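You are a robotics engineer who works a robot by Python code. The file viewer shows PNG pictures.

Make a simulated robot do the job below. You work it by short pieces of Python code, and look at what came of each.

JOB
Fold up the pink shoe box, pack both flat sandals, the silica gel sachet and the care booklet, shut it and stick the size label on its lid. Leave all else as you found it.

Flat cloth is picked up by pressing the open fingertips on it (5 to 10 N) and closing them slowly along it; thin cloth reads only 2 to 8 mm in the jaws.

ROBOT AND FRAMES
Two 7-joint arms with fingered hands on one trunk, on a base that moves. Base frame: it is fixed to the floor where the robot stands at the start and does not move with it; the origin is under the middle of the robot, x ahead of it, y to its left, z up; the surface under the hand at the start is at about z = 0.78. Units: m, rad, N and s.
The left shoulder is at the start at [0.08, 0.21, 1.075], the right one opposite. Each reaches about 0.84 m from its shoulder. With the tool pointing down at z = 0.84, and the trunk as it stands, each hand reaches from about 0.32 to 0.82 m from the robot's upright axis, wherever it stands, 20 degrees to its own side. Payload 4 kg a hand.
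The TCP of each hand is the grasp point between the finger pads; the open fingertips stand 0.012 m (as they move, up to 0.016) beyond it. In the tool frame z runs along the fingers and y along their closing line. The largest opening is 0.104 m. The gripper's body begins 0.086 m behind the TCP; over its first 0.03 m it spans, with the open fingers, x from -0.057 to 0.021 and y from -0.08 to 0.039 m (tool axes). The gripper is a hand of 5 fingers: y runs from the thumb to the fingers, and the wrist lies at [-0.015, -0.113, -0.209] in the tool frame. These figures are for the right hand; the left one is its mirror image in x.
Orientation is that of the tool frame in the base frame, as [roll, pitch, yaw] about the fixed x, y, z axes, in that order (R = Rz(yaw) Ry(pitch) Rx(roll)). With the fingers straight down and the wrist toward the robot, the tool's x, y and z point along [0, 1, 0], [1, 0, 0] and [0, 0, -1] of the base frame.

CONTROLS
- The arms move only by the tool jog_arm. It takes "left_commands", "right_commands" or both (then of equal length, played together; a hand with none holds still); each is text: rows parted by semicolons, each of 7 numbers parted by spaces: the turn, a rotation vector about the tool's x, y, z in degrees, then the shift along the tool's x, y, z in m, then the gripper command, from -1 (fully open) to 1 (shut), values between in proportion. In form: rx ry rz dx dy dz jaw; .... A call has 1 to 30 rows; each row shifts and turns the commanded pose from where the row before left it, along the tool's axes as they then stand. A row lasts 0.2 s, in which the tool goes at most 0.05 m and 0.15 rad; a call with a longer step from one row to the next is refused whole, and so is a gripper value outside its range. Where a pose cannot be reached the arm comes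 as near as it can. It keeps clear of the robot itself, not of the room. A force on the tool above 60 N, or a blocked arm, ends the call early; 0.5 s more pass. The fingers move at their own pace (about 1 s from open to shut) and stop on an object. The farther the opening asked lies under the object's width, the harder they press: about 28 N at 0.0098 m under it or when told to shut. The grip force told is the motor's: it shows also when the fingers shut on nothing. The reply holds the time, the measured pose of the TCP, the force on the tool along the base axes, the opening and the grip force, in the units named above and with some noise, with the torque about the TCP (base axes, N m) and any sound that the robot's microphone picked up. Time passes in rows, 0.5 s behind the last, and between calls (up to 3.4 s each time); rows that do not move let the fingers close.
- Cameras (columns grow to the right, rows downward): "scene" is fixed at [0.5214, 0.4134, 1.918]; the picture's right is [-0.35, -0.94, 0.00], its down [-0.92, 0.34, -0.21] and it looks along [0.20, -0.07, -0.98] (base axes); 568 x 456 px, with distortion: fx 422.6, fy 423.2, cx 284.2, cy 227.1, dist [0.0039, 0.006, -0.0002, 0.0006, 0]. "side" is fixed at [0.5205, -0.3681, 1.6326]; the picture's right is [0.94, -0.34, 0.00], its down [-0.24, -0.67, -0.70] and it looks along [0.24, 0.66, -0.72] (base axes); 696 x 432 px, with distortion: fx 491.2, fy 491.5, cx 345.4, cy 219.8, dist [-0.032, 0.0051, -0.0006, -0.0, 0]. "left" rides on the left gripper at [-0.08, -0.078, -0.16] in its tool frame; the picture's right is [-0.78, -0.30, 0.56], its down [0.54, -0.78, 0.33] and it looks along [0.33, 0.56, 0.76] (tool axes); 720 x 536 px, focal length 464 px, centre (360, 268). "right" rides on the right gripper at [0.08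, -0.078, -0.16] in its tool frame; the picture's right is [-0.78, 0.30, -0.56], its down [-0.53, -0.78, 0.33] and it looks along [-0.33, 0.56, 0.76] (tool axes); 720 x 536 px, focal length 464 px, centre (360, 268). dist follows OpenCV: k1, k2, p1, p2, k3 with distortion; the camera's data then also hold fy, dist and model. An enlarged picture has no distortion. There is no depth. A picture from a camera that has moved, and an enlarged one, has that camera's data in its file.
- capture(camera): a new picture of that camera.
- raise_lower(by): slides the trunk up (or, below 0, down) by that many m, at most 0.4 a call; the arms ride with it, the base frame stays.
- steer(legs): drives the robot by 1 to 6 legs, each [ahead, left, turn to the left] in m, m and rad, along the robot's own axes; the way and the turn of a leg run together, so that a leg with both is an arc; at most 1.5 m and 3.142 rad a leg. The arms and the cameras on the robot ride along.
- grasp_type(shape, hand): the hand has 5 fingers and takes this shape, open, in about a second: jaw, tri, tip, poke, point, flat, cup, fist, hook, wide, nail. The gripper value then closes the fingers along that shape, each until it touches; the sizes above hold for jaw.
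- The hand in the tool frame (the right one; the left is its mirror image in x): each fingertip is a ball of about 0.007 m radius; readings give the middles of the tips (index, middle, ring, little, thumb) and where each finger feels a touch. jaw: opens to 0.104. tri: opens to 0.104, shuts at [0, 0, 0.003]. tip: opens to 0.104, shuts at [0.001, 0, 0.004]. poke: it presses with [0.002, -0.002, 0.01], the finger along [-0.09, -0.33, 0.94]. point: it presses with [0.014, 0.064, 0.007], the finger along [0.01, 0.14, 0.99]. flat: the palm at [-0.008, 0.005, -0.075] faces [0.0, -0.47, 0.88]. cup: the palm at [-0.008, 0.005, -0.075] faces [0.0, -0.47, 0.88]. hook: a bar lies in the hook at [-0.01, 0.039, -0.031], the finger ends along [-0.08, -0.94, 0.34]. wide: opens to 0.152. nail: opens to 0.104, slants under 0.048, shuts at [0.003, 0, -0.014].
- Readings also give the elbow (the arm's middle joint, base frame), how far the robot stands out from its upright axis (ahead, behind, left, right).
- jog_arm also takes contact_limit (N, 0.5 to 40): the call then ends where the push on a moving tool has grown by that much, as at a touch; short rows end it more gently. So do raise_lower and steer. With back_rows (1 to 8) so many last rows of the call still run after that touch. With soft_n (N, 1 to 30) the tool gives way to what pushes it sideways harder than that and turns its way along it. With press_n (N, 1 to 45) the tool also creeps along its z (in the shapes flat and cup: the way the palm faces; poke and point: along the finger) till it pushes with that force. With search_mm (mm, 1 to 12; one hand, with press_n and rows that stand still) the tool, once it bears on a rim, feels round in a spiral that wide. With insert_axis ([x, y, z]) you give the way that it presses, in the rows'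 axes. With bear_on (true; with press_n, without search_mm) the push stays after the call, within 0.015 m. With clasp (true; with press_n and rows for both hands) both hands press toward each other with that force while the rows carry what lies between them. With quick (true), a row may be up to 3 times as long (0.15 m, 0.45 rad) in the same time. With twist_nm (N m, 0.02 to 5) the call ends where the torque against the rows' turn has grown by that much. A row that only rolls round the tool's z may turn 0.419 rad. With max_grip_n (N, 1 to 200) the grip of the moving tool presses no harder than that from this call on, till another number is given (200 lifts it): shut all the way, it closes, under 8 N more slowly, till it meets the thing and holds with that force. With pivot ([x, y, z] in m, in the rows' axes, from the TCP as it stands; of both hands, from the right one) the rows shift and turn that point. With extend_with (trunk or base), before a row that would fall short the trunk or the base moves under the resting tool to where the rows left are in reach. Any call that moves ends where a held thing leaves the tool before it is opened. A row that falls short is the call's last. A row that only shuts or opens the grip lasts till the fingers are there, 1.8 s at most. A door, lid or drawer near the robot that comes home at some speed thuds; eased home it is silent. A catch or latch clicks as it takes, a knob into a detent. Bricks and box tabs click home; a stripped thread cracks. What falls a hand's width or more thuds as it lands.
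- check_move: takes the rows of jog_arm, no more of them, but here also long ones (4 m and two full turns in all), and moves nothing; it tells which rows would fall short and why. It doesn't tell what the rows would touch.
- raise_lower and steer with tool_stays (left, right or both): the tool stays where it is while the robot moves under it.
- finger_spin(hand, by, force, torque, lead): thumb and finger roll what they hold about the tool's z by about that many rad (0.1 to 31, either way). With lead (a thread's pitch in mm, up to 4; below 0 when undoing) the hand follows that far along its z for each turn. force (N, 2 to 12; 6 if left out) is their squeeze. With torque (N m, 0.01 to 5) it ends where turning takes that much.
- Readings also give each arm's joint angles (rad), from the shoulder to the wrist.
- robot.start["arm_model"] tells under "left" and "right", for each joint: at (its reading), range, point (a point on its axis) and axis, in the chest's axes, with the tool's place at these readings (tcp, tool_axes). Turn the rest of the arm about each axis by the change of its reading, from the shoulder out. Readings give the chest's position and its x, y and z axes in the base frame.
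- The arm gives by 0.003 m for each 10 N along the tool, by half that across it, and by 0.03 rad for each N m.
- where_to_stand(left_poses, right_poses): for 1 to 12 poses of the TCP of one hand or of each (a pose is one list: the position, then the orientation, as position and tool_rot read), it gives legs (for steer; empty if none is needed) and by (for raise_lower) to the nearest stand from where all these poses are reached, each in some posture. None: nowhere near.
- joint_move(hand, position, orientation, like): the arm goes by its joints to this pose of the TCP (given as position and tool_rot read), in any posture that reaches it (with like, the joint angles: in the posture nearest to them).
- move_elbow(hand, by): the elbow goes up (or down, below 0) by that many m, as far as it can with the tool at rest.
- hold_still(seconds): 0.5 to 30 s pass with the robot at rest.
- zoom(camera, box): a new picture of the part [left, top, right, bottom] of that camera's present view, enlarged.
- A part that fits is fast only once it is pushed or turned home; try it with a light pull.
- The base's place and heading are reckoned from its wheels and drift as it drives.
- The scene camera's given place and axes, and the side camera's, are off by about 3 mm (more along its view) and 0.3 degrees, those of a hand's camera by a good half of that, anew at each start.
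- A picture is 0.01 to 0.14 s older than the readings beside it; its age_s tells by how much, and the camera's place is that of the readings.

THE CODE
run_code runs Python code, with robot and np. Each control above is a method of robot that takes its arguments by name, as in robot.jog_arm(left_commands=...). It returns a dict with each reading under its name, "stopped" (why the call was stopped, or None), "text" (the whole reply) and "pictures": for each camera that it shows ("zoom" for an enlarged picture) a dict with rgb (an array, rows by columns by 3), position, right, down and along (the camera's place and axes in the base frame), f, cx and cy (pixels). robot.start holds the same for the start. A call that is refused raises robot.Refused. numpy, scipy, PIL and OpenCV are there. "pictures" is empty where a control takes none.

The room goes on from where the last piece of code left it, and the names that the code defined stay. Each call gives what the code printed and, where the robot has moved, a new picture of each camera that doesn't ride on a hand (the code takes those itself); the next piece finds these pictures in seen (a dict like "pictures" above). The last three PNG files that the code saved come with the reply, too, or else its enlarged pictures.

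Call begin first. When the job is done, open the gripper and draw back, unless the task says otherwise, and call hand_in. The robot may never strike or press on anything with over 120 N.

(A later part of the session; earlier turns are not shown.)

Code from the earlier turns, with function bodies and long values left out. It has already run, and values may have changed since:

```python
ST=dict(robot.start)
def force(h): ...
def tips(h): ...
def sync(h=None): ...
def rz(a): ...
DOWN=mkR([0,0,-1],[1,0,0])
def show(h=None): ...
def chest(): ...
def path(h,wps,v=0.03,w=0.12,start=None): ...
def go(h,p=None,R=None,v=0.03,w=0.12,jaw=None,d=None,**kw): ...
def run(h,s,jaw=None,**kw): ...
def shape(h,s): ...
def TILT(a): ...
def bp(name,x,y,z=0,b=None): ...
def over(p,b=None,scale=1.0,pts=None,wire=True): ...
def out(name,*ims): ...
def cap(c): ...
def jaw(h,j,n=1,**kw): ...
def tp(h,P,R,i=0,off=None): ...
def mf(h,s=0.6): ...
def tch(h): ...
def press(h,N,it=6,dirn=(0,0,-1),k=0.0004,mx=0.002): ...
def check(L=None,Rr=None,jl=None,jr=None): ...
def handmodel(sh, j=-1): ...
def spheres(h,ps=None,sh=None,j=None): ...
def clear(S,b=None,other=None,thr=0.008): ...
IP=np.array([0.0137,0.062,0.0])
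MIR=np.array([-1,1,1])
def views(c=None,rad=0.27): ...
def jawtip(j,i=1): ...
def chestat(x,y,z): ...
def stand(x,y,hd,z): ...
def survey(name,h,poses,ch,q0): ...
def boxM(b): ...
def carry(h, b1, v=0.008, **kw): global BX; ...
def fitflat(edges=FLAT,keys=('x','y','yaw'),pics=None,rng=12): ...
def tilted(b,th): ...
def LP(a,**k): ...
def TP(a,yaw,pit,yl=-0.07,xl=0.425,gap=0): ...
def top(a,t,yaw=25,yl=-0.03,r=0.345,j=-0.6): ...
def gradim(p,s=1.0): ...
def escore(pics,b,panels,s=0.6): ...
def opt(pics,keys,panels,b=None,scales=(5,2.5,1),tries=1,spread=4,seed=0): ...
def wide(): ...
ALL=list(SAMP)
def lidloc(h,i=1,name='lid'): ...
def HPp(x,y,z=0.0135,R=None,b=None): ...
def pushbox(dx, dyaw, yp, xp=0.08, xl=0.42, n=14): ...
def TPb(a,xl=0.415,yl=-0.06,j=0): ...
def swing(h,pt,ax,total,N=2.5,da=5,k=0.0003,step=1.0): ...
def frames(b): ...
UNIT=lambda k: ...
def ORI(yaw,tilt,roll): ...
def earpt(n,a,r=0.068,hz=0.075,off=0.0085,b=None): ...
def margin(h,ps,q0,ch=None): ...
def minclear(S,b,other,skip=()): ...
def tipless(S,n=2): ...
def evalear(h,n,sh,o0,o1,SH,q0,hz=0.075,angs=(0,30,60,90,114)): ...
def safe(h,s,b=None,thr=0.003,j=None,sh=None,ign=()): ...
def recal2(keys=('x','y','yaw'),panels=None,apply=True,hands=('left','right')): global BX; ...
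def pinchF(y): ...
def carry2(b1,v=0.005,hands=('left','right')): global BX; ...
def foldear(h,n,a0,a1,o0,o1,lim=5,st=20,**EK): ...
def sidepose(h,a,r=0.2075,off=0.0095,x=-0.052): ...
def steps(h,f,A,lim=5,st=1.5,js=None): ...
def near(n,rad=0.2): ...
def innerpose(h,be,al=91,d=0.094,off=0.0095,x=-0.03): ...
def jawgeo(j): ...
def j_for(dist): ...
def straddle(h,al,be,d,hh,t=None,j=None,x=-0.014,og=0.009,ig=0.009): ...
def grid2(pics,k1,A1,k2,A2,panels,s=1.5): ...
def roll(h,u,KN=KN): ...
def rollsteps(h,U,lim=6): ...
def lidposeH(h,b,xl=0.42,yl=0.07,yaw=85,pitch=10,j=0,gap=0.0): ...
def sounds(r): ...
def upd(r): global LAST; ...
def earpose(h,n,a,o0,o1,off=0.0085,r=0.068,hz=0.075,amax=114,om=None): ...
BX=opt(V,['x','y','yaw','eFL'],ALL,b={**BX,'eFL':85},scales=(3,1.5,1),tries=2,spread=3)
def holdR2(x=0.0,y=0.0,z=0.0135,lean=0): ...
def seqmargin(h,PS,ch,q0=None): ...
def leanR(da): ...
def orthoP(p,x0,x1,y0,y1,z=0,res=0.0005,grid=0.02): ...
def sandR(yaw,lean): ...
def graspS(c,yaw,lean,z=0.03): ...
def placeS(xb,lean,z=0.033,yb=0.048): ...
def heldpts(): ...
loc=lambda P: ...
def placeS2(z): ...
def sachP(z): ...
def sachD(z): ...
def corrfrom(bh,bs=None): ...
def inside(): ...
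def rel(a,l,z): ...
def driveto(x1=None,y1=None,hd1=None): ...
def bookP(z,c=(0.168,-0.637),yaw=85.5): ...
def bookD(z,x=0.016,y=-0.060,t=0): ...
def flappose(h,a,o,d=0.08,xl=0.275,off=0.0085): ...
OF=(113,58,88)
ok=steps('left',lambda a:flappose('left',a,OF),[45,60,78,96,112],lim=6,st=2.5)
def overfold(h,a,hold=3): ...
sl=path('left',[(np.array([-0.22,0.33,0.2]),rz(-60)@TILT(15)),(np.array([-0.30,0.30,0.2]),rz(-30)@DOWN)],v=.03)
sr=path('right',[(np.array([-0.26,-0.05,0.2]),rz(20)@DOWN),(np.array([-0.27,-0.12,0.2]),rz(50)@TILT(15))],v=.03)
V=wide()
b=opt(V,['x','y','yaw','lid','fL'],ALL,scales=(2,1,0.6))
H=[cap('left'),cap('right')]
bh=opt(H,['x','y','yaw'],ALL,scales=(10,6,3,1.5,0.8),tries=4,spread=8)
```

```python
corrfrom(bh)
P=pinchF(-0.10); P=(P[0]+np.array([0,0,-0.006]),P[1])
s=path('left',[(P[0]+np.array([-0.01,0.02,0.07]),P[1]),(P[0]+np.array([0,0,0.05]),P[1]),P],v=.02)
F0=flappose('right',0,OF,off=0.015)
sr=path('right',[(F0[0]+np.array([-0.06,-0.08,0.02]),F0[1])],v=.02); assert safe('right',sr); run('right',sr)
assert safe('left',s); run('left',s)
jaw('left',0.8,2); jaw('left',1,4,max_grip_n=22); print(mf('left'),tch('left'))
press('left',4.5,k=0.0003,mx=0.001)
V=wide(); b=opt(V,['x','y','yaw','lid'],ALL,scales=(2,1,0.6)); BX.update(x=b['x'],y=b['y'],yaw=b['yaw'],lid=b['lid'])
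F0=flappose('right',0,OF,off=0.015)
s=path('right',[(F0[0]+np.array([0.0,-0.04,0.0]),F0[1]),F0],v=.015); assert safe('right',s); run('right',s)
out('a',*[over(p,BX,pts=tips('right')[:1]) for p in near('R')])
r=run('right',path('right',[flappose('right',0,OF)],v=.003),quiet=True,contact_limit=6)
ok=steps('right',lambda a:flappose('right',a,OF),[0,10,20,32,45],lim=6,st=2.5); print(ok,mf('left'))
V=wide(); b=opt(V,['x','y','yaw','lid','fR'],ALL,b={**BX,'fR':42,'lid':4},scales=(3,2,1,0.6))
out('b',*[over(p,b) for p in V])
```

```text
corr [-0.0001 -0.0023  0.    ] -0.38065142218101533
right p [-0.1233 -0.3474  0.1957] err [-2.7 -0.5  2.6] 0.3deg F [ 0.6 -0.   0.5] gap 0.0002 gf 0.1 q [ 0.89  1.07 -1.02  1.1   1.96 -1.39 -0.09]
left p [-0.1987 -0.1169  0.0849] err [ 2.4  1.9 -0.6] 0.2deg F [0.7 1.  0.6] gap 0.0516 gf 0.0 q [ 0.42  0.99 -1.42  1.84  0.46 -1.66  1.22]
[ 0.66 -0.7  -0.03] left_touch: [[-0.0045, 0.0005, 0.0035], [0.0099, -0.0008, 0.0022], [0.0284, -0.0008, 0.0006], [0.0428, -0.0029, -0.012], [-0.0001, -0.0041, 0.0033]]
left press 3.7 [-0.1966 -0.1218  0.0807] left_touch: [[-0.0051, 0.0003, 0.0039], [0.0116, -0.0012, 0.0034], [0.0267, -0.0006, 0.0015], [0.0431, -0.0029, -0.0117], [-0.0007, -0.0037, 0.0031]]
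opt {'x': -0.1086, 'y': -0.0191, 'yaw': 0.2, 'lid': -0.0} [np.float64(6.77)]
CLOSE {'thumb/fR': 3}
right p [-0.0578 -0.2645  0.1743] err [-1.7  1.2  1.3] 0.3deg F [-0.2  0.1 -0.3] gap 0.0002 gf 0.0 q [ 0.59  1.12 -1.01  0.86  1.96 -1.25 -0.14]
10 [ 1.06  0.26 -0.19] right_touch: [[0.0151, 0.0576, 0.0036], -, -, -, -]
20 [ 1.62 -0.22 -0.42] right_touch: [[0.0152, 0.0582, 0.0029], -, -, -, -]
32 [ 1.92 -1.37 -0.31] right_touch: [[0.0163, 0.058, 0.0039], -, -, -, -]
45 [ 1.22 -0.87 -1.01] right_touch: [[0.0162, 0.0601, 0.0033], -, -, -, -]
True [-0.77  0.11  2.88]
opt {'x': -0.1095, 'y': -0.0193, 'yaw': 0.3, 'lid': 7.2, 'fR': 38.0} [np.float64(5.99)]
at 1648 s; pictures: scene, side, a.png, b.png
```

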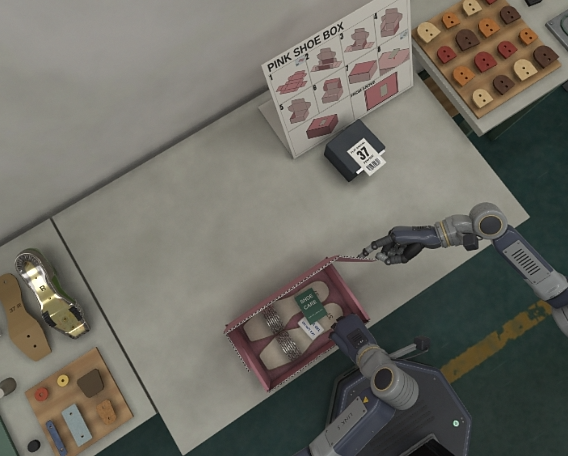

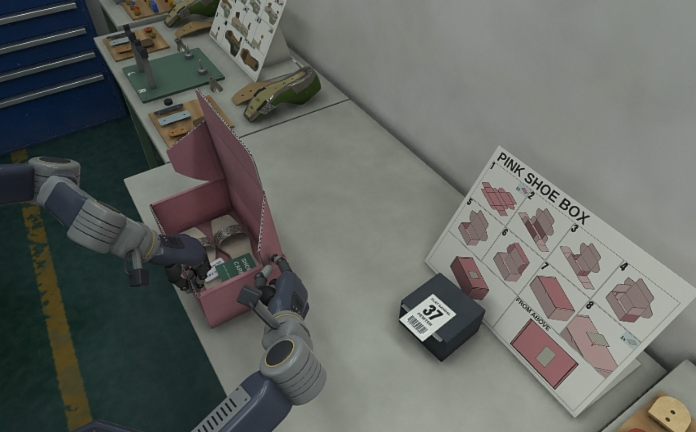

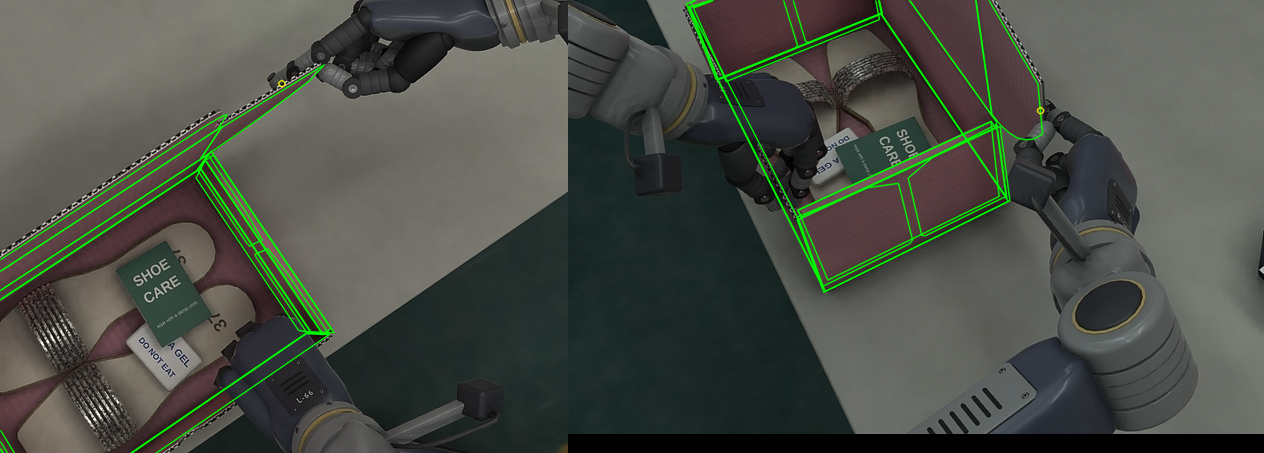

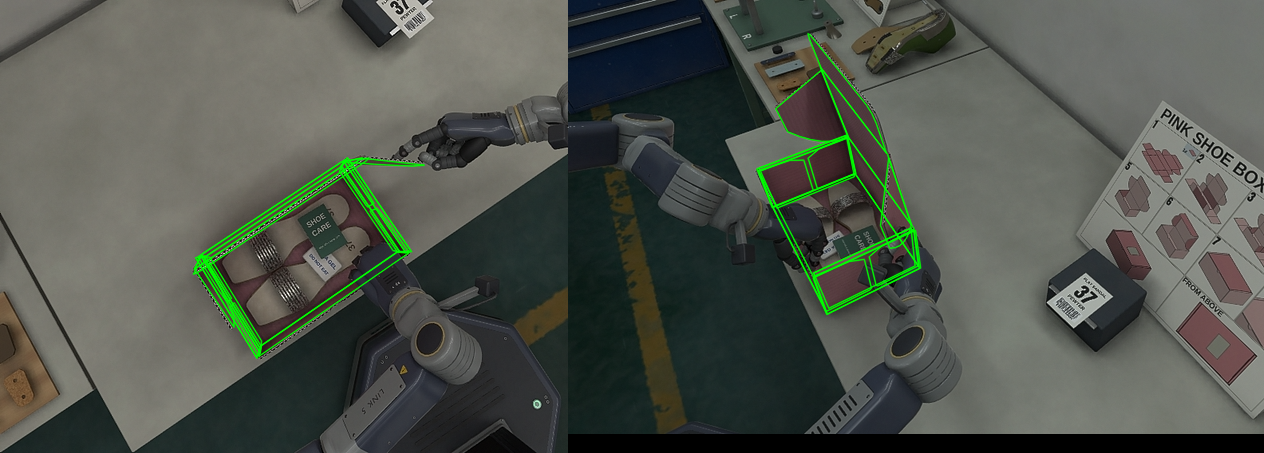

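```python
print([clear(tipless(spheres('right',flappose('right',a,OF))),{**BX,'fR':a},spheres('left'),thr=0.005) for a in (60,90,118)])
ok=steps('right',lambda a:flappose('right',a,OF),[45,60,78,96,114],lim=6,st=2.5); print(ok,mf('left'))
if ok:
    upd(robot.hold_still(seconds=2))
    steps('right',lambda a:flappose('right',a,OF),[114,68],lim=6,st=3)
    V=wide(); b=opt(V,['x','y','yaw','lid','fR','fL'],ALL,b={**BX,'fR':86,'lid':1},scales=(3,2,1,0.6))
    V=near('R'); b=opt(V,['fR'],['fR'],b=b,scales=(2,1,0.6))
    out('b',*[over(p,b) for p in V])
```

```text
[{}, {}, {}]
60 [ 0.86 -1.32 -0.68] right_touch: [[0.0176, 0.0611, 0.0054], -, -, -, -]
78 [ 0.8  -1.15 -0.16] right_touch: [[0.0192, 0.0677, 0.0046], -, -, -, -]
96 [ 0.26 -1.48  0.23] right_touch: [[0.0191, 0.0691, 0.0047], -, -, -, -]
114 [ 0.11 -1.07 -0.07] right_touch: [[0.0179, 0.068, 0.0047], -, -, -, -]
True [-0.3   0.11  2.84]
68 [ 0.22 -0.23 -0.35] None
opt {'x': -0.1097, 'y': -0.0184, 'yaw': 0.5, 'lid': 2.3, 'fR': 88.9, 'fL': 89.3} [np.float64(6.13)]
opt {'fR': 88.3} [np.float64(6.32)]
at 1665 s; pictures: scene, side, b.png
```

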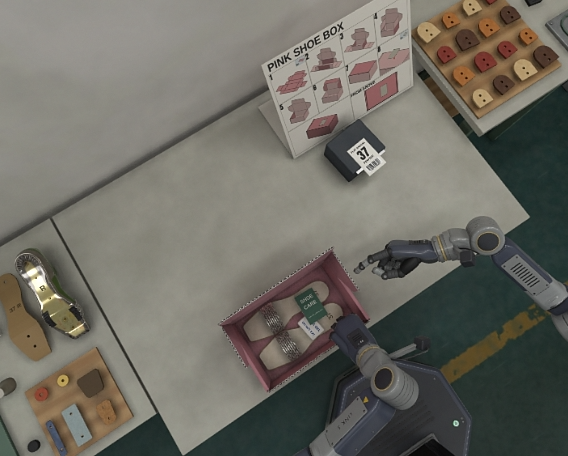

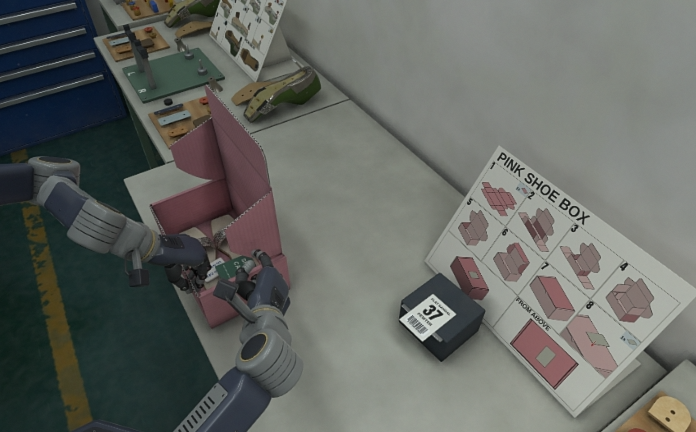

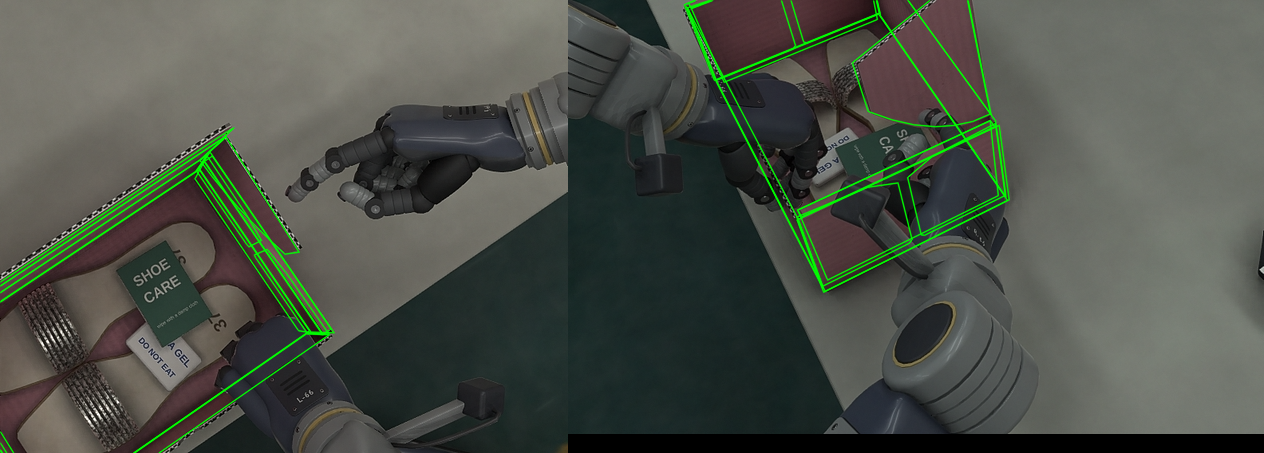

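```python
BX.update({k:b[k] for k in('x','y','yaw','lid','fL','fR')})
go('left',d=[0,0,0.002],v=.002,quiet=True); jaw('left',0,3); go('left',d=[0,0,0.07],v=.02)
go('right',d=[-0.02,-0.05,0.0],v=.015)
sr=path('right',[(np.array([-0.22,-0.37,0.22]),rz(60)@TILT(15)),(np.array([-0.30,-0.35,0.24]),rz(20)@DOWN)],v=.03); assert safe('right',sr)
sl=path('left',[(np.array([-0.27,-0.02,0.2]),rz(-10)@DOWN),(rel(0.32,0.34,0.24),DOWN)],v=.03); assert safe('left',sl)
run('left',sl); run('right',sr); shape('right','jaw')
M=handmodel('jaw',0.97)
for k in ('index','middle','ring','little','thumb'): print(k,np.round(M[k][:,1:],3).tolist())
print(np.round(M['palm'][M['palm'][:,2]>-0.1],3).tolist())
```

```text
left p [-0.201  -0.1172  0.1541] err [ 0.   1.7 -1.5] 0.1deg F [ 0.1 -0.4 -0.4] gap 0.0513 gf 0.0 q [ 0.34  1.13 -1.24  1.88  0.61 -1.83  1.2 ]
right p [-0.1621 -0.2735  0.1714] err [ 0.5  0.7 -1.7] 0.3deg F [-0.9  0.5  0.4] gap 0.0962 gf 0.0 q [ 0.95  0.91 -1.12  1.4   1.84 -1.24  0.05]
left p [-0.3327  0.1939  0.2372] err [ 0.7  3.9 -2.8] 0.2deg F [0.6 0.5 0.8] gap 0.0513 gf 0.1 q [ 1.7   1.11 -0.88  2.31  1.35 -1.78  0.35]
right p [-0.3004 -0.3475  0.2396] err [-0.4  2.5 -0.4] 0.3deg F [-1.  -0.  -0.1] gap 0.0962 gf 0.1 q [ 1.24  1.37 -1.06  2.3   1.38 -1.56  0.58]
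index [[0.032, -0.085, 0.011], [0.032, -0.076, 0.011], [0.032, -0.068, 0.01], [0.031, -0.059, 0.01], [0.031, -0.051, 0.01], [0.031, -0.042, 0.01], [0.031, -0.034, 0.01], [0.031, -0.034, 0.01], [0.028, -0.026, 0.009], [0.024, -0.018, 0.009], [0.021, -0.01, 0.008], [0.021, -0.01, 0.008], [0.014, -0.003, 0.008], [0.008, 0.004, 0.007]]
middle [[0.032, -0.085, 0.011], [0.033, -0.077, 0.011], [0.034, -0.069, 0.011], [0.036, -0.061, 0.01], [0.037, -0.053, 0.01], [0.038, -0.045, 0.01], [0.039, -0.037, 0.01], [0.041, -0.029, 0.01], [0.041, -0.029, 0.01], [0.034, -0.022, 0.009], [0.028, -0.015, 0.009], [0.021, -0.008, 0.008], [0.021, -0.008, 0.008], [0.015, -0.002, 0.008], [0.008, 0.004, 0.007]]
ring [[0.026, -0.085, 0.011], [0.027, -0.076, 0.011], [0.029, -0.068, 0.01], [0.03, -0.059, 0.01], [0.031, -0.051, 0.01], [0.032, -0.042, 0.01], [0.034, -0.034, 0.01], [0.034, -0.034, 0.01], [0.029, -0.026, 0.009], [0.024, -0.019, 0.009], [0.019, -0.012, 0.008], [0.019, -0.012, 0.008], [0.009, 0.0, 0.007]]
little [[0.023, -0.085, 0.011], [0.023, -0.075, 0.011], [0.023, -0.066, 0.01], [0.024, -0.056, 0.01], [0.024, -0.047, 0.01], [0.024, -0.047, 0.01], [0.02, -0.037, 0.009], [0.016, -0.027, 0.008], [0.016, -0.027, 0.008], [0.012, -0.019, 0.008], [0.009, -0.012, 0.007]]
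thumb [[-0.025, -0.1, 0.017], [-0.026, -0.092, 0.016], [-0.028, -0.084, 0.016], [-0.029, -0.075, 0.015], [-0.031, -0.067, 0.014], [-0.032, -0.059, 0.014], [-0.033, -0.051, 0.013], [-0.033, -0.051, 0.013], [-0.03, -0.042, 0.012], [-0.027, -0.034, 0.011], [-0.024, -0.025, 0.01], [-0.021, -0.017, 0.009], [-0.021, -0.017, 0.009], [-0.015, -0.007, 0.008], [-0.009, 0.003, 0.008]]
[[0.006, -0.001, -0.098, 0.016], [0.006, 0.006, -0.094, 0.015], [0.007, 0.013, -0.089, 0.015], [0.008, 0.02, -0.085, 0.014], [-0.015, -0.001, -0.098, 0.016], [-0.015, 0.006, -0.094, 0.015], [-0.015, 0.013, -0.089, 0.015], [-0.015, 0.02, -0.085, 0.014], [-0.039, -0.001, -0.098, 0.016], [-0.04, 0.006, -0.094, 0.015], [-0.041, 0.013, -0.089, 0.015], [-0.042, 0.02, -0.085, 0.014]]
at 1679 s; pictures: scene, side
```

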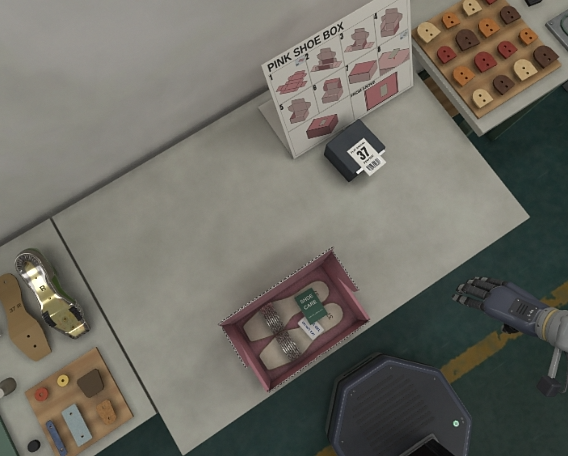

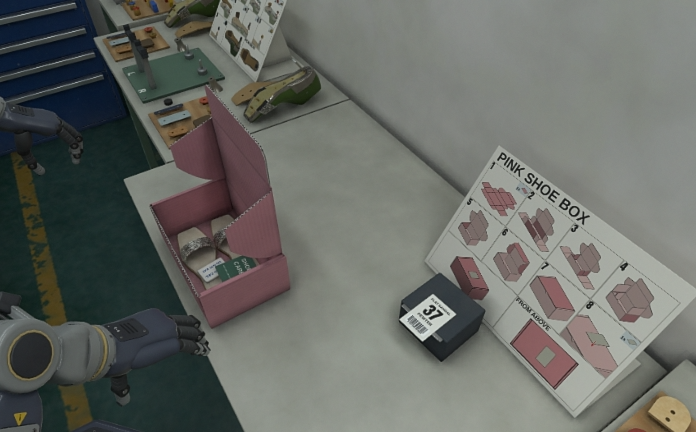

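```python
def tuckpose(th,ps,t,s=0.03,y=0.0):
    R=rz(BX['yaw'])@TILT(t); return (bp('tuck',0.374+s,y,0,{**BX,'lid':th,'tuck':ps})-R@np.array([0,0,0.003]),R)
def lidstr(th,ps,a=0.04,s=0.06,t=None,j=None,y=0.0,g=0.0085):
    b={**BX,'lid':th,'tuck':ps}; A=bp('lid',0.374-a,y,-g,b); Bp=bp('tuck',0.374+s,y,-0.0095,b); v=rz(-BX['yaw'])@(A-Bp)
    if t is None: t=np.degrees(np.arctan2(v[2],v[0]))
    if j is None: j=j_for(np.linalg.norm(v))
    R=rz(BX['yaw'])@TILT(t); f,_=jawgeo(j)
    return (A-R@np.array([0,f[1],f[2]]),R),j,t
def stopL(y=0.06,gap=0.0,yaw=-60,t=0,z=0.075):
    return tp('left',bp('floor',0.0895+0.0085+gap,y,z),rz(BX['yaw'])@ORI(yaw,t,0),off=IP*MIR)
TK=[(2,0,0),(2,0,20),(2,30,50),(2,65,85),(30,65,88),(8,100,90)]
for k in TK: print(k,np.round(tuckpose(*k)[0],3),clear(spheres('right',tuckpose(*k),'jaw',0.97),{**BX,'lid':k[0],'tuck':k[1]},thr=0.006))
LS=[(8,72,-3,-1),(30,72,0,-1),(45,80,None,None),(58,95,None,None),(64,104,None,None),(70,100,30,-1),(90,90,15,-1)]
for th,ps,t,j in LS:
    P,j,t=lidstr(th,ps,t=t,j=j); print(th,ps,np.round(P[0],3),round(j,2),round(t),clear(spheres('right',P,'jaw',j),{**BX,'lid':th,'tuck':ps},thr=0.006))
PS=[(tuckpose(2,0,0)[0]+np.array([0,0,0.07]),DOWN)]+[tuckpose(*k) for k in TK]+[lidstr(th,ps,t=t,j=j)[0] for th,ps,t,j in LS]
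print(ST['trunk travel left (down, up)'],chest()[0])
for bx in (-0.68,-0.74):
  for by in (-0.05,0.05,0.15):
    for z in (0.36,0.44,0.52): print(bx,by,z,seqmargin('right',PS,stand(bx,by,0,z)),seqmargin('left',[stopL()],stand(bx,by,0,z)))
```

```text
(2, 0, 0) [-0.027 -0.018  0.318] {'index/tuck': 0, 'middle/tuck': 0, 'ring/tuck': 1, 'little/tuck': 1, 'thumb/tuck': 0}
(2, 0, 20) [-0.028 -0.018  0.318] {'index/tuck': 0, 'middle/tuck': 0, 'ring/tuck': -1, 'little/tuck': -4, 'thumb/tuck': 0}
(2, 30, 50) [-0.044 -0.018  0.313] {'index/tuck': 0, 'middle/tuck': 0, 'ring/tuck': -1, 'little/tuck': -4, 'thumb/tuck': 0}
(2, 65, 85) [-0.057 -0.018  0.298] {'index/tuck': 0, 'middle/tuck': 0, 'ring/tuck': -1, 'little/tuck': -4, 'thumb/tuck': 0}
(30, 65, 88) [-0.141 -0.019  0.26 ] {'index/tuck': -1, 'middle/tuck': 0, 'ring/tuck': 1, 'little/tuck': 3, 'thumb/tuck': 0}
(8, 100, 90) [-0.076 -0.018  0.275] {'index/tuck': -1, 'middle/tuck': -1, 'ring/tuck': 1, 'little/tuck': 5, 'thumb/tuck': 0}
8 72 [-0.089 -0.018  0.253] -1 -3 {'index/lid': -4, 'index/tuck': -4, 'middle/lid': 0, 'ring/lid': 1, 'ring/tuck': 5, 'little/lid': -1, 'little/tuck': 0, 'thumb/tuck': -2}
30 72 [-0.139 -0.019  0.236] -1 0 {'index/lid': 1, 'middle/lid': 0, 'ring/lid': 2, 'thumb/tuck': 1}
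45 80 [-0.154 -0.019  0.214] -0.45 3 {'index/lid': 1, 'middle/lid': 0, 'ring/lid': 3, 'thumb/tuck': 2}
58 95 [-0.169 -0.019  0.176] -0.31 25 {'index/lid': 1, 'middle/lid': 0, 'ring/lid': 3, 'thumb/tuck': 2}
64 104 [-0.171 -0.019  0.158] -0.22 37 {'index/lid': 1, 'middle/lid': 0, 'ring/lid': 2, 'thumb/tuck': 2}
70 100 [-0.197 -0.019  0.139] -1 30 {'index/lid': 1, 'middle/lid': 0, 'ring/lid': 3}
90 90 [-0.213 -0.019  0.108] -1 15 {'index/lid': 1, 'middle/lid': 0, 'ring/lid': 4}
[-0.53, 0.31] [-0.6648 -0.1396  0.3749]
-0.68 -0.05 0.36 [0.24 0.41 0.53 0.63 0.72 0.71 0.83 0.2  0.15 0.25 0.32 0.37 0.35 0.29] [0.79]
-0.68 -0.05 0.44 [0.4  0.56 0.67 0.68 0.69 0.66 0.73 0.32 0.26 0.3  0.5  0.71 0.69 0.57] [0.66]
-0.68 -0.05 0.52 [0.56 0.7  0.76 0.77 0.64 0.54 0.59 0.48 0.42 0.46 0.78 0.97 0.95 0.82] [0.39]
-0.68 0.05 0.36 [0.28 0.44 0.56 0.76 0.93 0.79 0.99 0.26 0.35 0.46 0.49 0.49 0.44 0.4 ] [0.79]
-0.68 0.05 0.44 [0.43 0.58 0.71 0.83 0.89 0.7  0.83 0.39 0.41 0.49 0.6  0.64 0.59 0.61] [0.66]
-0.68 0.05 0.52 [0.59 0.71 0.82 0.94 0.75 0.66 0.63 0.54 0.51 0.56 0.76 0.56 0.5  0.67] [0.39]
-0.68 0.15 0.36 [0.31 0.46 0.61 0.7  0.86 0.57 0.83 0.51 0.54 0.59 0.4  0.38 0.33 0.38] [0.65]
-0.68 0.15 0.44 [0.46 0.61 0.76 0.74 0.74 0.48 0.64 0.66 0.67 0.7  0.5  0.51 0.47 0.51] [0.5]
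-0.68 0.15 0.52 [0.62 0.75 0.94 0.85 0.54 0.44 0.47 0.79 0.78 0.77 0.58 0.35 0.3  0.42] [0.12]
-0.74 -0.05 0.36 [-1.    0.14  0.52  0.79  0.83  0.77  0.86  0.4   0.3   0.35  0.48  0.59  0.53  0.43] [0.18]
-0.74 -0.05 0.44 [0.19 0.41 0.67 0.88 0.78 0.69 0.75 0.51 0.42 0.45 0.65 0.8  0.76 0.66] [-1]
-0.74 -0.05 0.52 [0.42 0.48 0.82 0.95 0.67 0.57 0.51 0.65 0.57 0.6  0.85 1.   0.97 0.88] [-1]
-0.74 0.05 0.36 [0.23 0.42 0.58 0.89 1.07 0.98 0.92 0.42 0.42 0.5  0.62 0.68 0.63 0.53] [0.18]
-0.74 0.05 0.44 [0.42 0.57 0.73 1.02 0.84 0.84 0.71 0.55 0.53 0.58 0.75 0.82 0.76 0.75] [-1]
-0.74 0.05 0.52 [0.57 0.72 0.88 1.13 0.61 0.63 0.5  0.7  0.66 0.69 0.95 1.02 0.96 0.98] [-1]
-0.74 0.15 0.36 [0.27 0.45 0.63 0.95 0.89 0.8  0.72 0.53 0.59 0.64 0.62 0.58 0.53 0.59] [-1]
-0.74 0.15 0.44 [0.44 0.6  0.77 0.99 0.63 0.62 0.54 0.62 0.71 0.76 0.71 0.73 0.67 0.71] [-1]
-0.74 0.15 0.52 [0.6  0.75 0.93 1.09 0.43 0.46 0.36 0.72 0.85 0.88 0.84 0.61 0.58 0.72] [-1]
at 1679 s; pictures: none, as the robot has not moved
```

```python
r=upd(robot.raise_lower(by=0.065)); sync()
driveto(-0.695,0.04)
jaw('right',0,2)
s=path('right',[(np.array([-0.28,-0.14,0.27]),rz(20)@DOWN)],v=.03); run('right',s)
s=path('left',[(np.array([-0.26,0.30,0.24]),rz(-45)@DOWN)],v=.03); run('left',s)
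V=wide(); b=opt(V,['x','y','yaw','lid','fL','fR','tuck'],ALL,scales=(2,1,0.6)); BX.update({k:b[k] for k in('x','y','yaw','lid','fL','fR')})
H=[cap('left'),cap('right')]; bh=opt(H,['x','y','yaw'],ALL,scales=(10,6,3,1.5,0.8),tries=4,spread=8)
bh2=opt(H,['lid','fL','fR'],ALL,b=bh,scales=(3,1.5,0.8))
out('a',*[over(p,bh2) for p in H])
```

```text
base [-0.6962  0.0363 -0.0263] None
right p [-0.2793 -0.1416  0.2678] err [ 0.7 -1.6 -2.2] 0.3deg F [-0.2 -0.5  0.6] gap 0.0521 gf 0.0 q [ 1.06  1.32 -1.24  2.17  1.15 -1.46  0.62]
left p [-0.2602  0.2973  0.2379] err [-0.2 -2.7 -2.1] 0.2deg F [-0.1  0.6 -0.5] gap 0.0513 gf 0.1 q [ 1.31  1.04 -1.09  1.92  1.39 -1.55 -0.34]
opt {'x': -0.1083, 'y': -0.0184, 'yaw': 0.5, 'lid': 1.8, 'fL': 89.8, 'fR': 89.1, 'tuck': 2.9} [np.float64(6.95)]
opt {'x': -0.1078, 'y': -0.0178, 'yaw': 0.5} [np.float64(3.13), np.float64(3.13), np.float64(3.13), np.float64(3.13)]
opt {'lid': 0.9, 'fL': 91.2, 'fR': 92.4} [np.float64(3.14)]
at 1690 s; pictures: scene, side, a.png
```

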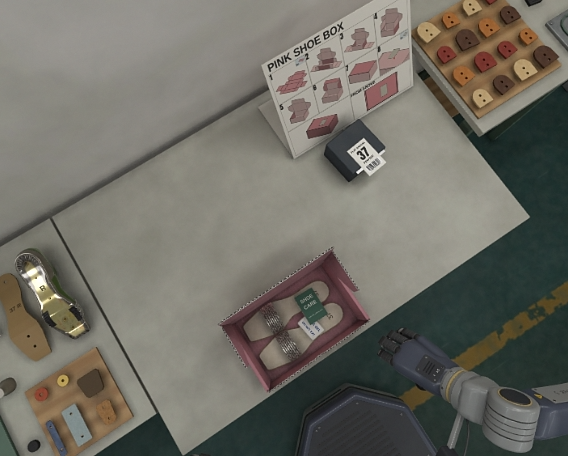

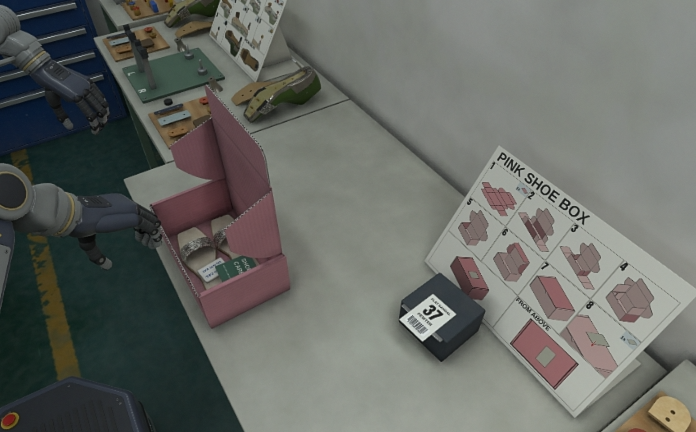

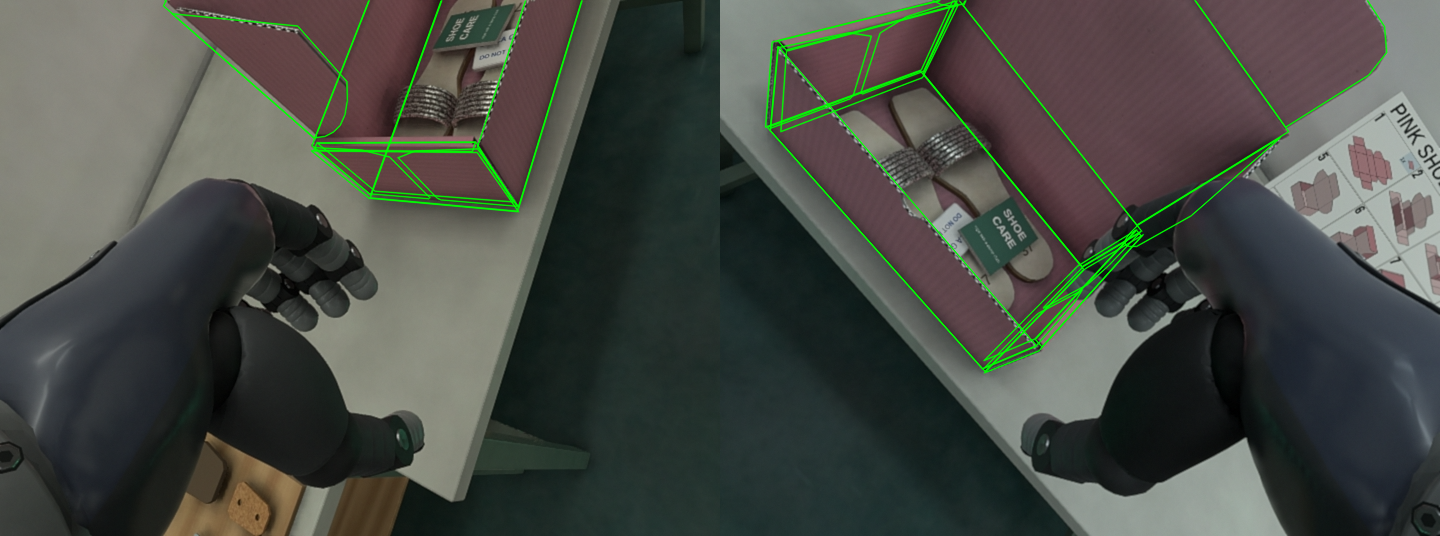

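```python
corrfrom(bh); BX.update(lid=2.0,tuck=1.0)
P=tuckpose(2,1,5)
s=path('right',[(np.array([-0.17,-0.05,0.40]),DOWN),(P[0]+np.array([0,0,0.08]),P[1]),P],v=.02); assert safe('right',s); run('right',s)
seq=path('right',[tuckpose(*k) for k in [(2,1,20),(2,30,50),(2,65,85),(30,65,88),(8,100,90)]],v=.03,w=.14); print(len(seq),check(Rr=seq))
p0=over(cap('right'),BX,pts=tips('right'))
jaw('right',0.8,2,max_grip_n=20); jaw('right',1,4); show('right'); print(mf('right'),tch('right'))
out('a',p0,over(cap('right'),BX,pts=tips('right')))
```

```text
corr [0.0005 0.0006 0.    ] -0.05048712235012304
right p [-0.0268 -0.0208  0.3184] err [-0.6 -3.   0. ] 0.3deg F [-0.3 -0.  -0.1] gap 0.0521 gf 0.0 q [ 0.22  1.62 -1.31  1.1   0.95 -1.32  0.85]
18 True
right p [-0.0254 -0.0198  0.3184] err [ 0.8 -2.1  0. ] 0.1deg F [-0.9 -0.1 -0.9] gap 0.0 gf 20.3 q [ 0.22  1.62 -1.31  1.1   0.95 -1.32  0.84]
[-0.46 -0.04  0.02] right_touch: [[0.0059, 0.0006, 0.0024], [-0.0104, -0.0008, 0.0041], [-0.0268, -0.0004, 0.0002], [-0.043, 0.0009, -0.0123], [0.0006, -0.0027, 0.0033]]
at 1698 s; pictures: scene, side, a.png
```

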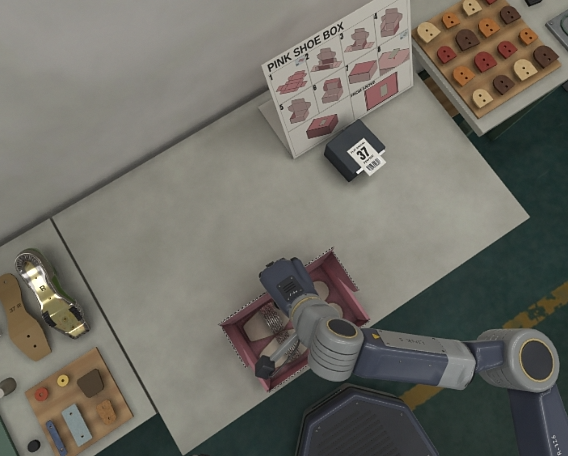

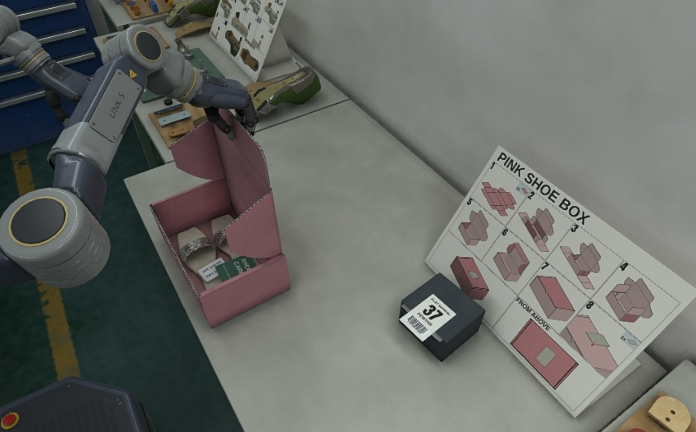

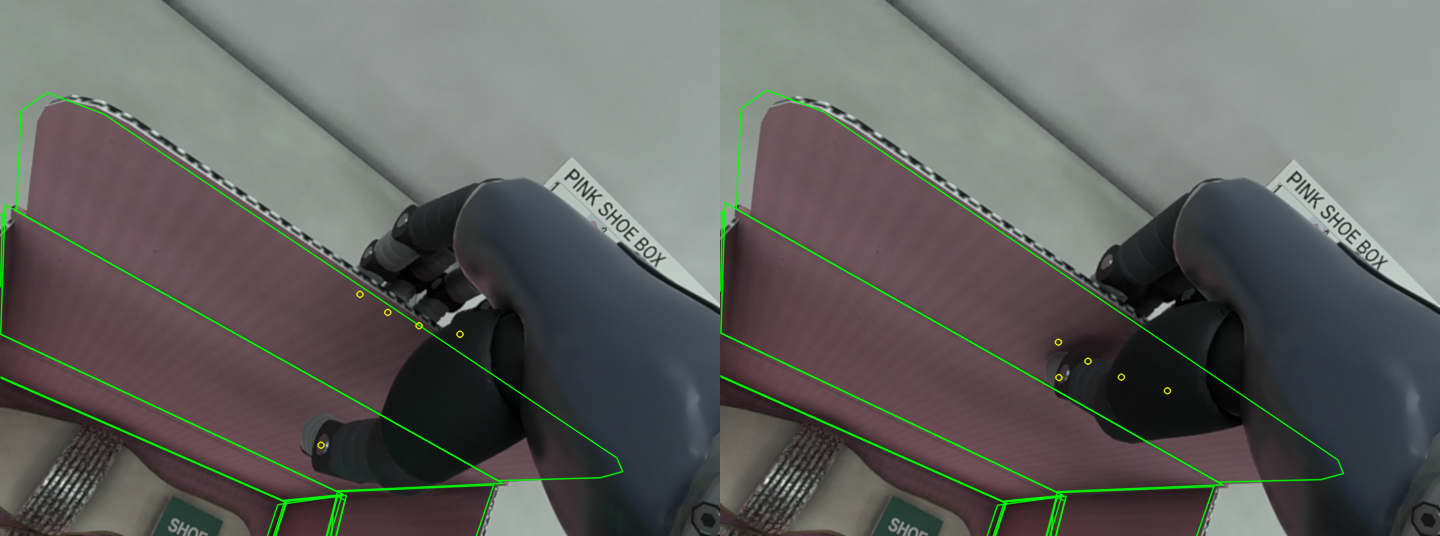

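```python
TKS=dict(k=np.array([2,1,5.]),d=np.zeros(3))
def tuckmove(k1,st=2.5,lim=12):
    k0=TKS['k']; k1=np.array(k1,float); n=int(np.abs(k1-k0).max()/st)+1
    seq=[(lambda P:(P[0]+TKS['d'],P[1]))(tuckpose(*(k0+(k1-k0)*i/n))) for i in range(1,n+1)]
    r=run('right',seq,quiet=True); TKS['k']=k1; F=mf('right'); print(k1,F,np.round(ST['right_moment'],2),ST['right_finger_gap'],tch('right'),r['stopped'])
    return not r['stopped'] and np.linalg.norm(F)<lim
def fitlid(th,ps,keys=('x','lid','tuck')):
    V=views(bp('floor',0.03,0,0.2),0.25); b=opt(V,list(keys),ALL,b={**BX,'lid':th,'tuck':ps},scales=(4,2,1,0.6),tries=2,spread=4); out('a',*[over(p,b) for p in V]); return b
for k in [(2,1,15),(2,3,23),(2,11,31),(2,20,40),(2,30,50)]:
    if not tuckmove(k): break
b=fitlid(2,30)
out('b',over(cap('left'),b),over(cap('right'),b))
```

```text
[ 2.  1. 15.] [-0.4  -0.71  2.04] [-0.02  0.09  0.16] 0.0 right_touch: [[0.0062, 0.0013, 0.0033], [-0.01, 0.0, 0.0031], [-0.0262, 0.0003, -0.0005], [-0.0414, 0.0009, -0.0126], [-0.0005, -0.002, 0.0038]] None
[ 2.  3. 23.] [-0.38 -1.28  1.57] [-0.1   0.12  0.26] 0.0 right_touch: [[0.0059, 0.002, 0.0029], [-0.0102, 0.0007, 0.0016], [-0.0265, 0.0, -0.0007], [-0.0417, 0.0026, -0.0125], [-0.0003, -0.0019, 0.0041]] None
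[ 2. 11. 31.] [-1.87 -0.42  3.18] [-0.19  0.22  0.2 ] 0.0 right_touch: [[0.0057, 0.0017, 0.0028], [-0.0114, 0.0, 0.0023], [-0.0267, 0.0001, -0.0006], [-0.0432, 0.0024, -0.0129], [0.0001, -0.003, 0.0046]] None
[ 2. 20. 40.] [-1.    0.91  1.96] [-0.27  0.26  0.03] 0.0 right_touch: [[0.006, 0.0021, 0.0016], [-0.0108, -0.0001, 0.0031], [-0.0272, -0.0017, -0.0003], [-0.0416, 0.0005, -0.0125], [0.0004, -0.0029, 0.0038]] None
[ 2. 30. 50.] [-1.69 -0.05  1.48] [-0.35  0.36  0.04] 0.0 right_touch: [[0.0054, 0.002, 0.0033], [-0.0105, -0.0006, 0.0037], [-0.0269, -0.001, -0.0021], [-0.0424, 0.0015, -0.0134], [0.0001, -0.0032, 0.0039]] None
opt {'x': -0.0798, 'lid': 19.1, 'tuck': -13.6} [np.float64(2.56), np.float64(2.33)]
at 1708 s; pictures: scene, side, a.png, b.png
```

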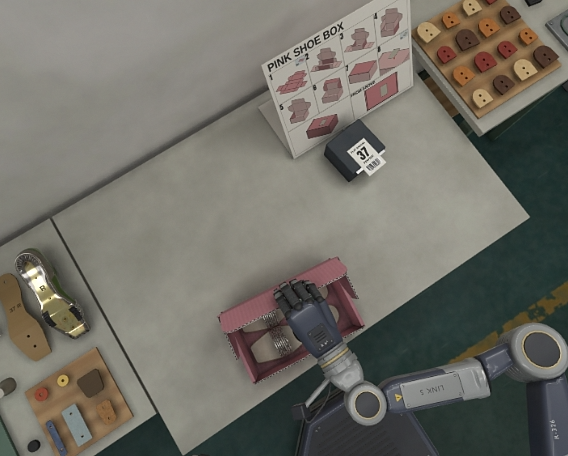

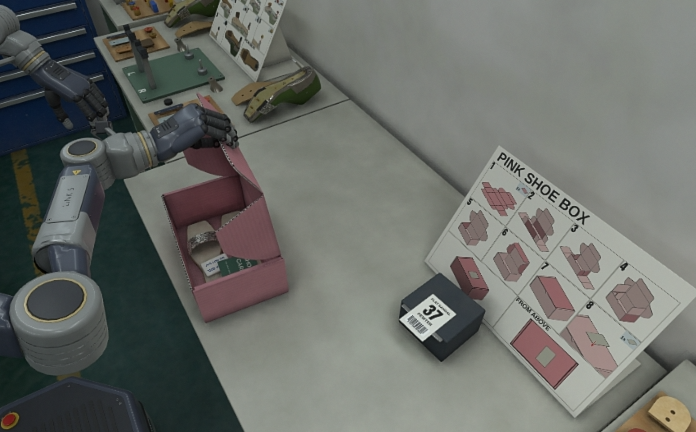

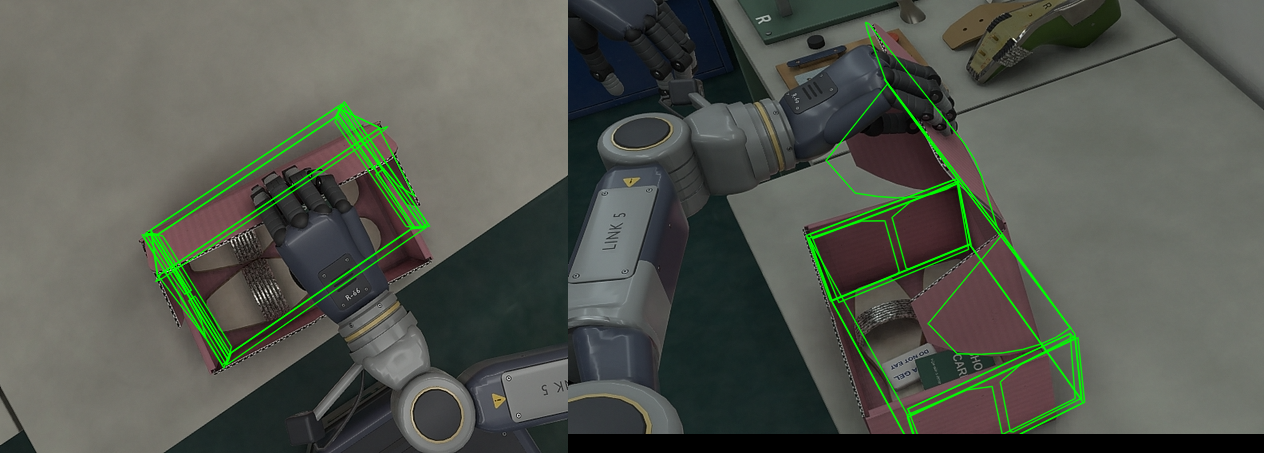

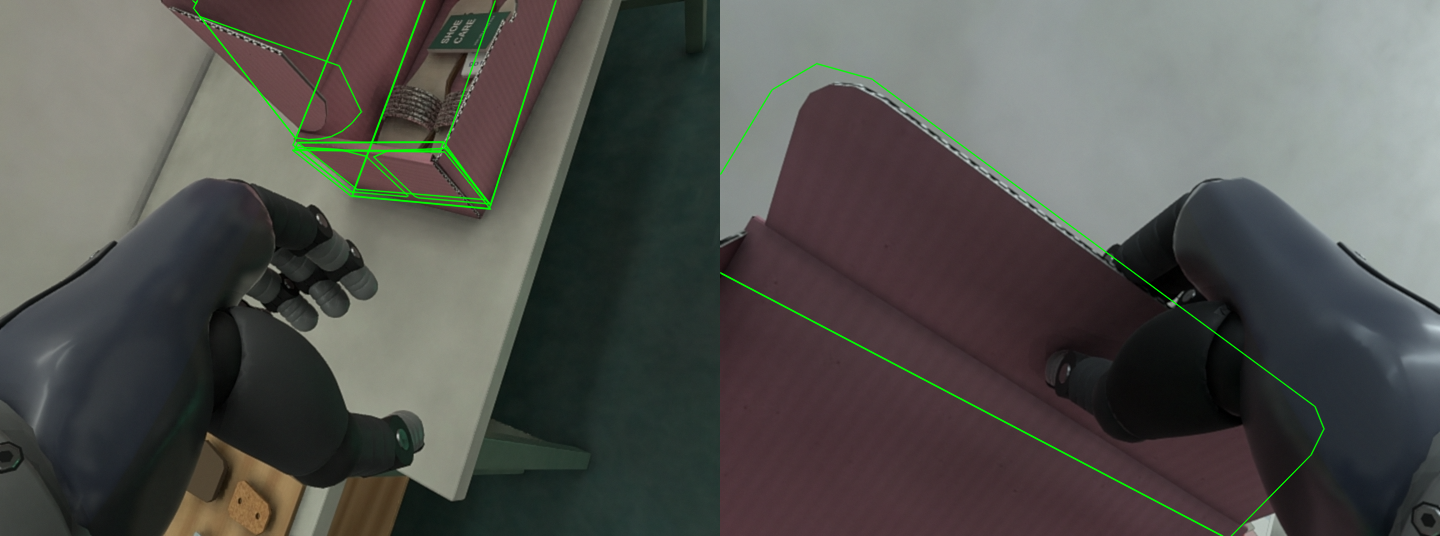

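```python
V=wide()+[cap('left')]
b0={**BX,'x':-0.09,'y':-0.01,'yaw':-8,'lid':8,'tuck':28}
b=opt(V,['x','y','yaw','lid','tuck'],ALL,b=b0,scales=(6,4,2,1),tries=4,spread=4)
b=opt(V,['x','y','yaw','z','pitch','roll','lid','tuck'],ALL,b=b,scales=(4,2,1,0.6),tries=3,spread=2)
out('a',*[over(p,b) for p in V[:2]]); out('b',over(V[2],b),over(cap('right'),b))
```

```text
opt {'x': -0.0959, 'y': -0.0125, 'yaw': -6.7, 'lid': 6.2, 'tuck': 25.4} [np.float64(7.14), np.float64(7.14), np.float64(7.14), np.float64(6.86)]
opt {'x': -0.0922, 'y': -0.0117, 'yaw': -6.5, 'z': -0.0003, 'pitch': -2.1, 'roll': 0.5, 'lid': 4.4, 'tuck': 24.3} [np.float64(7.45), np.float64(7.44), np.float64(7.44)]
at 1708 s; pictures: a.png, b.png
```

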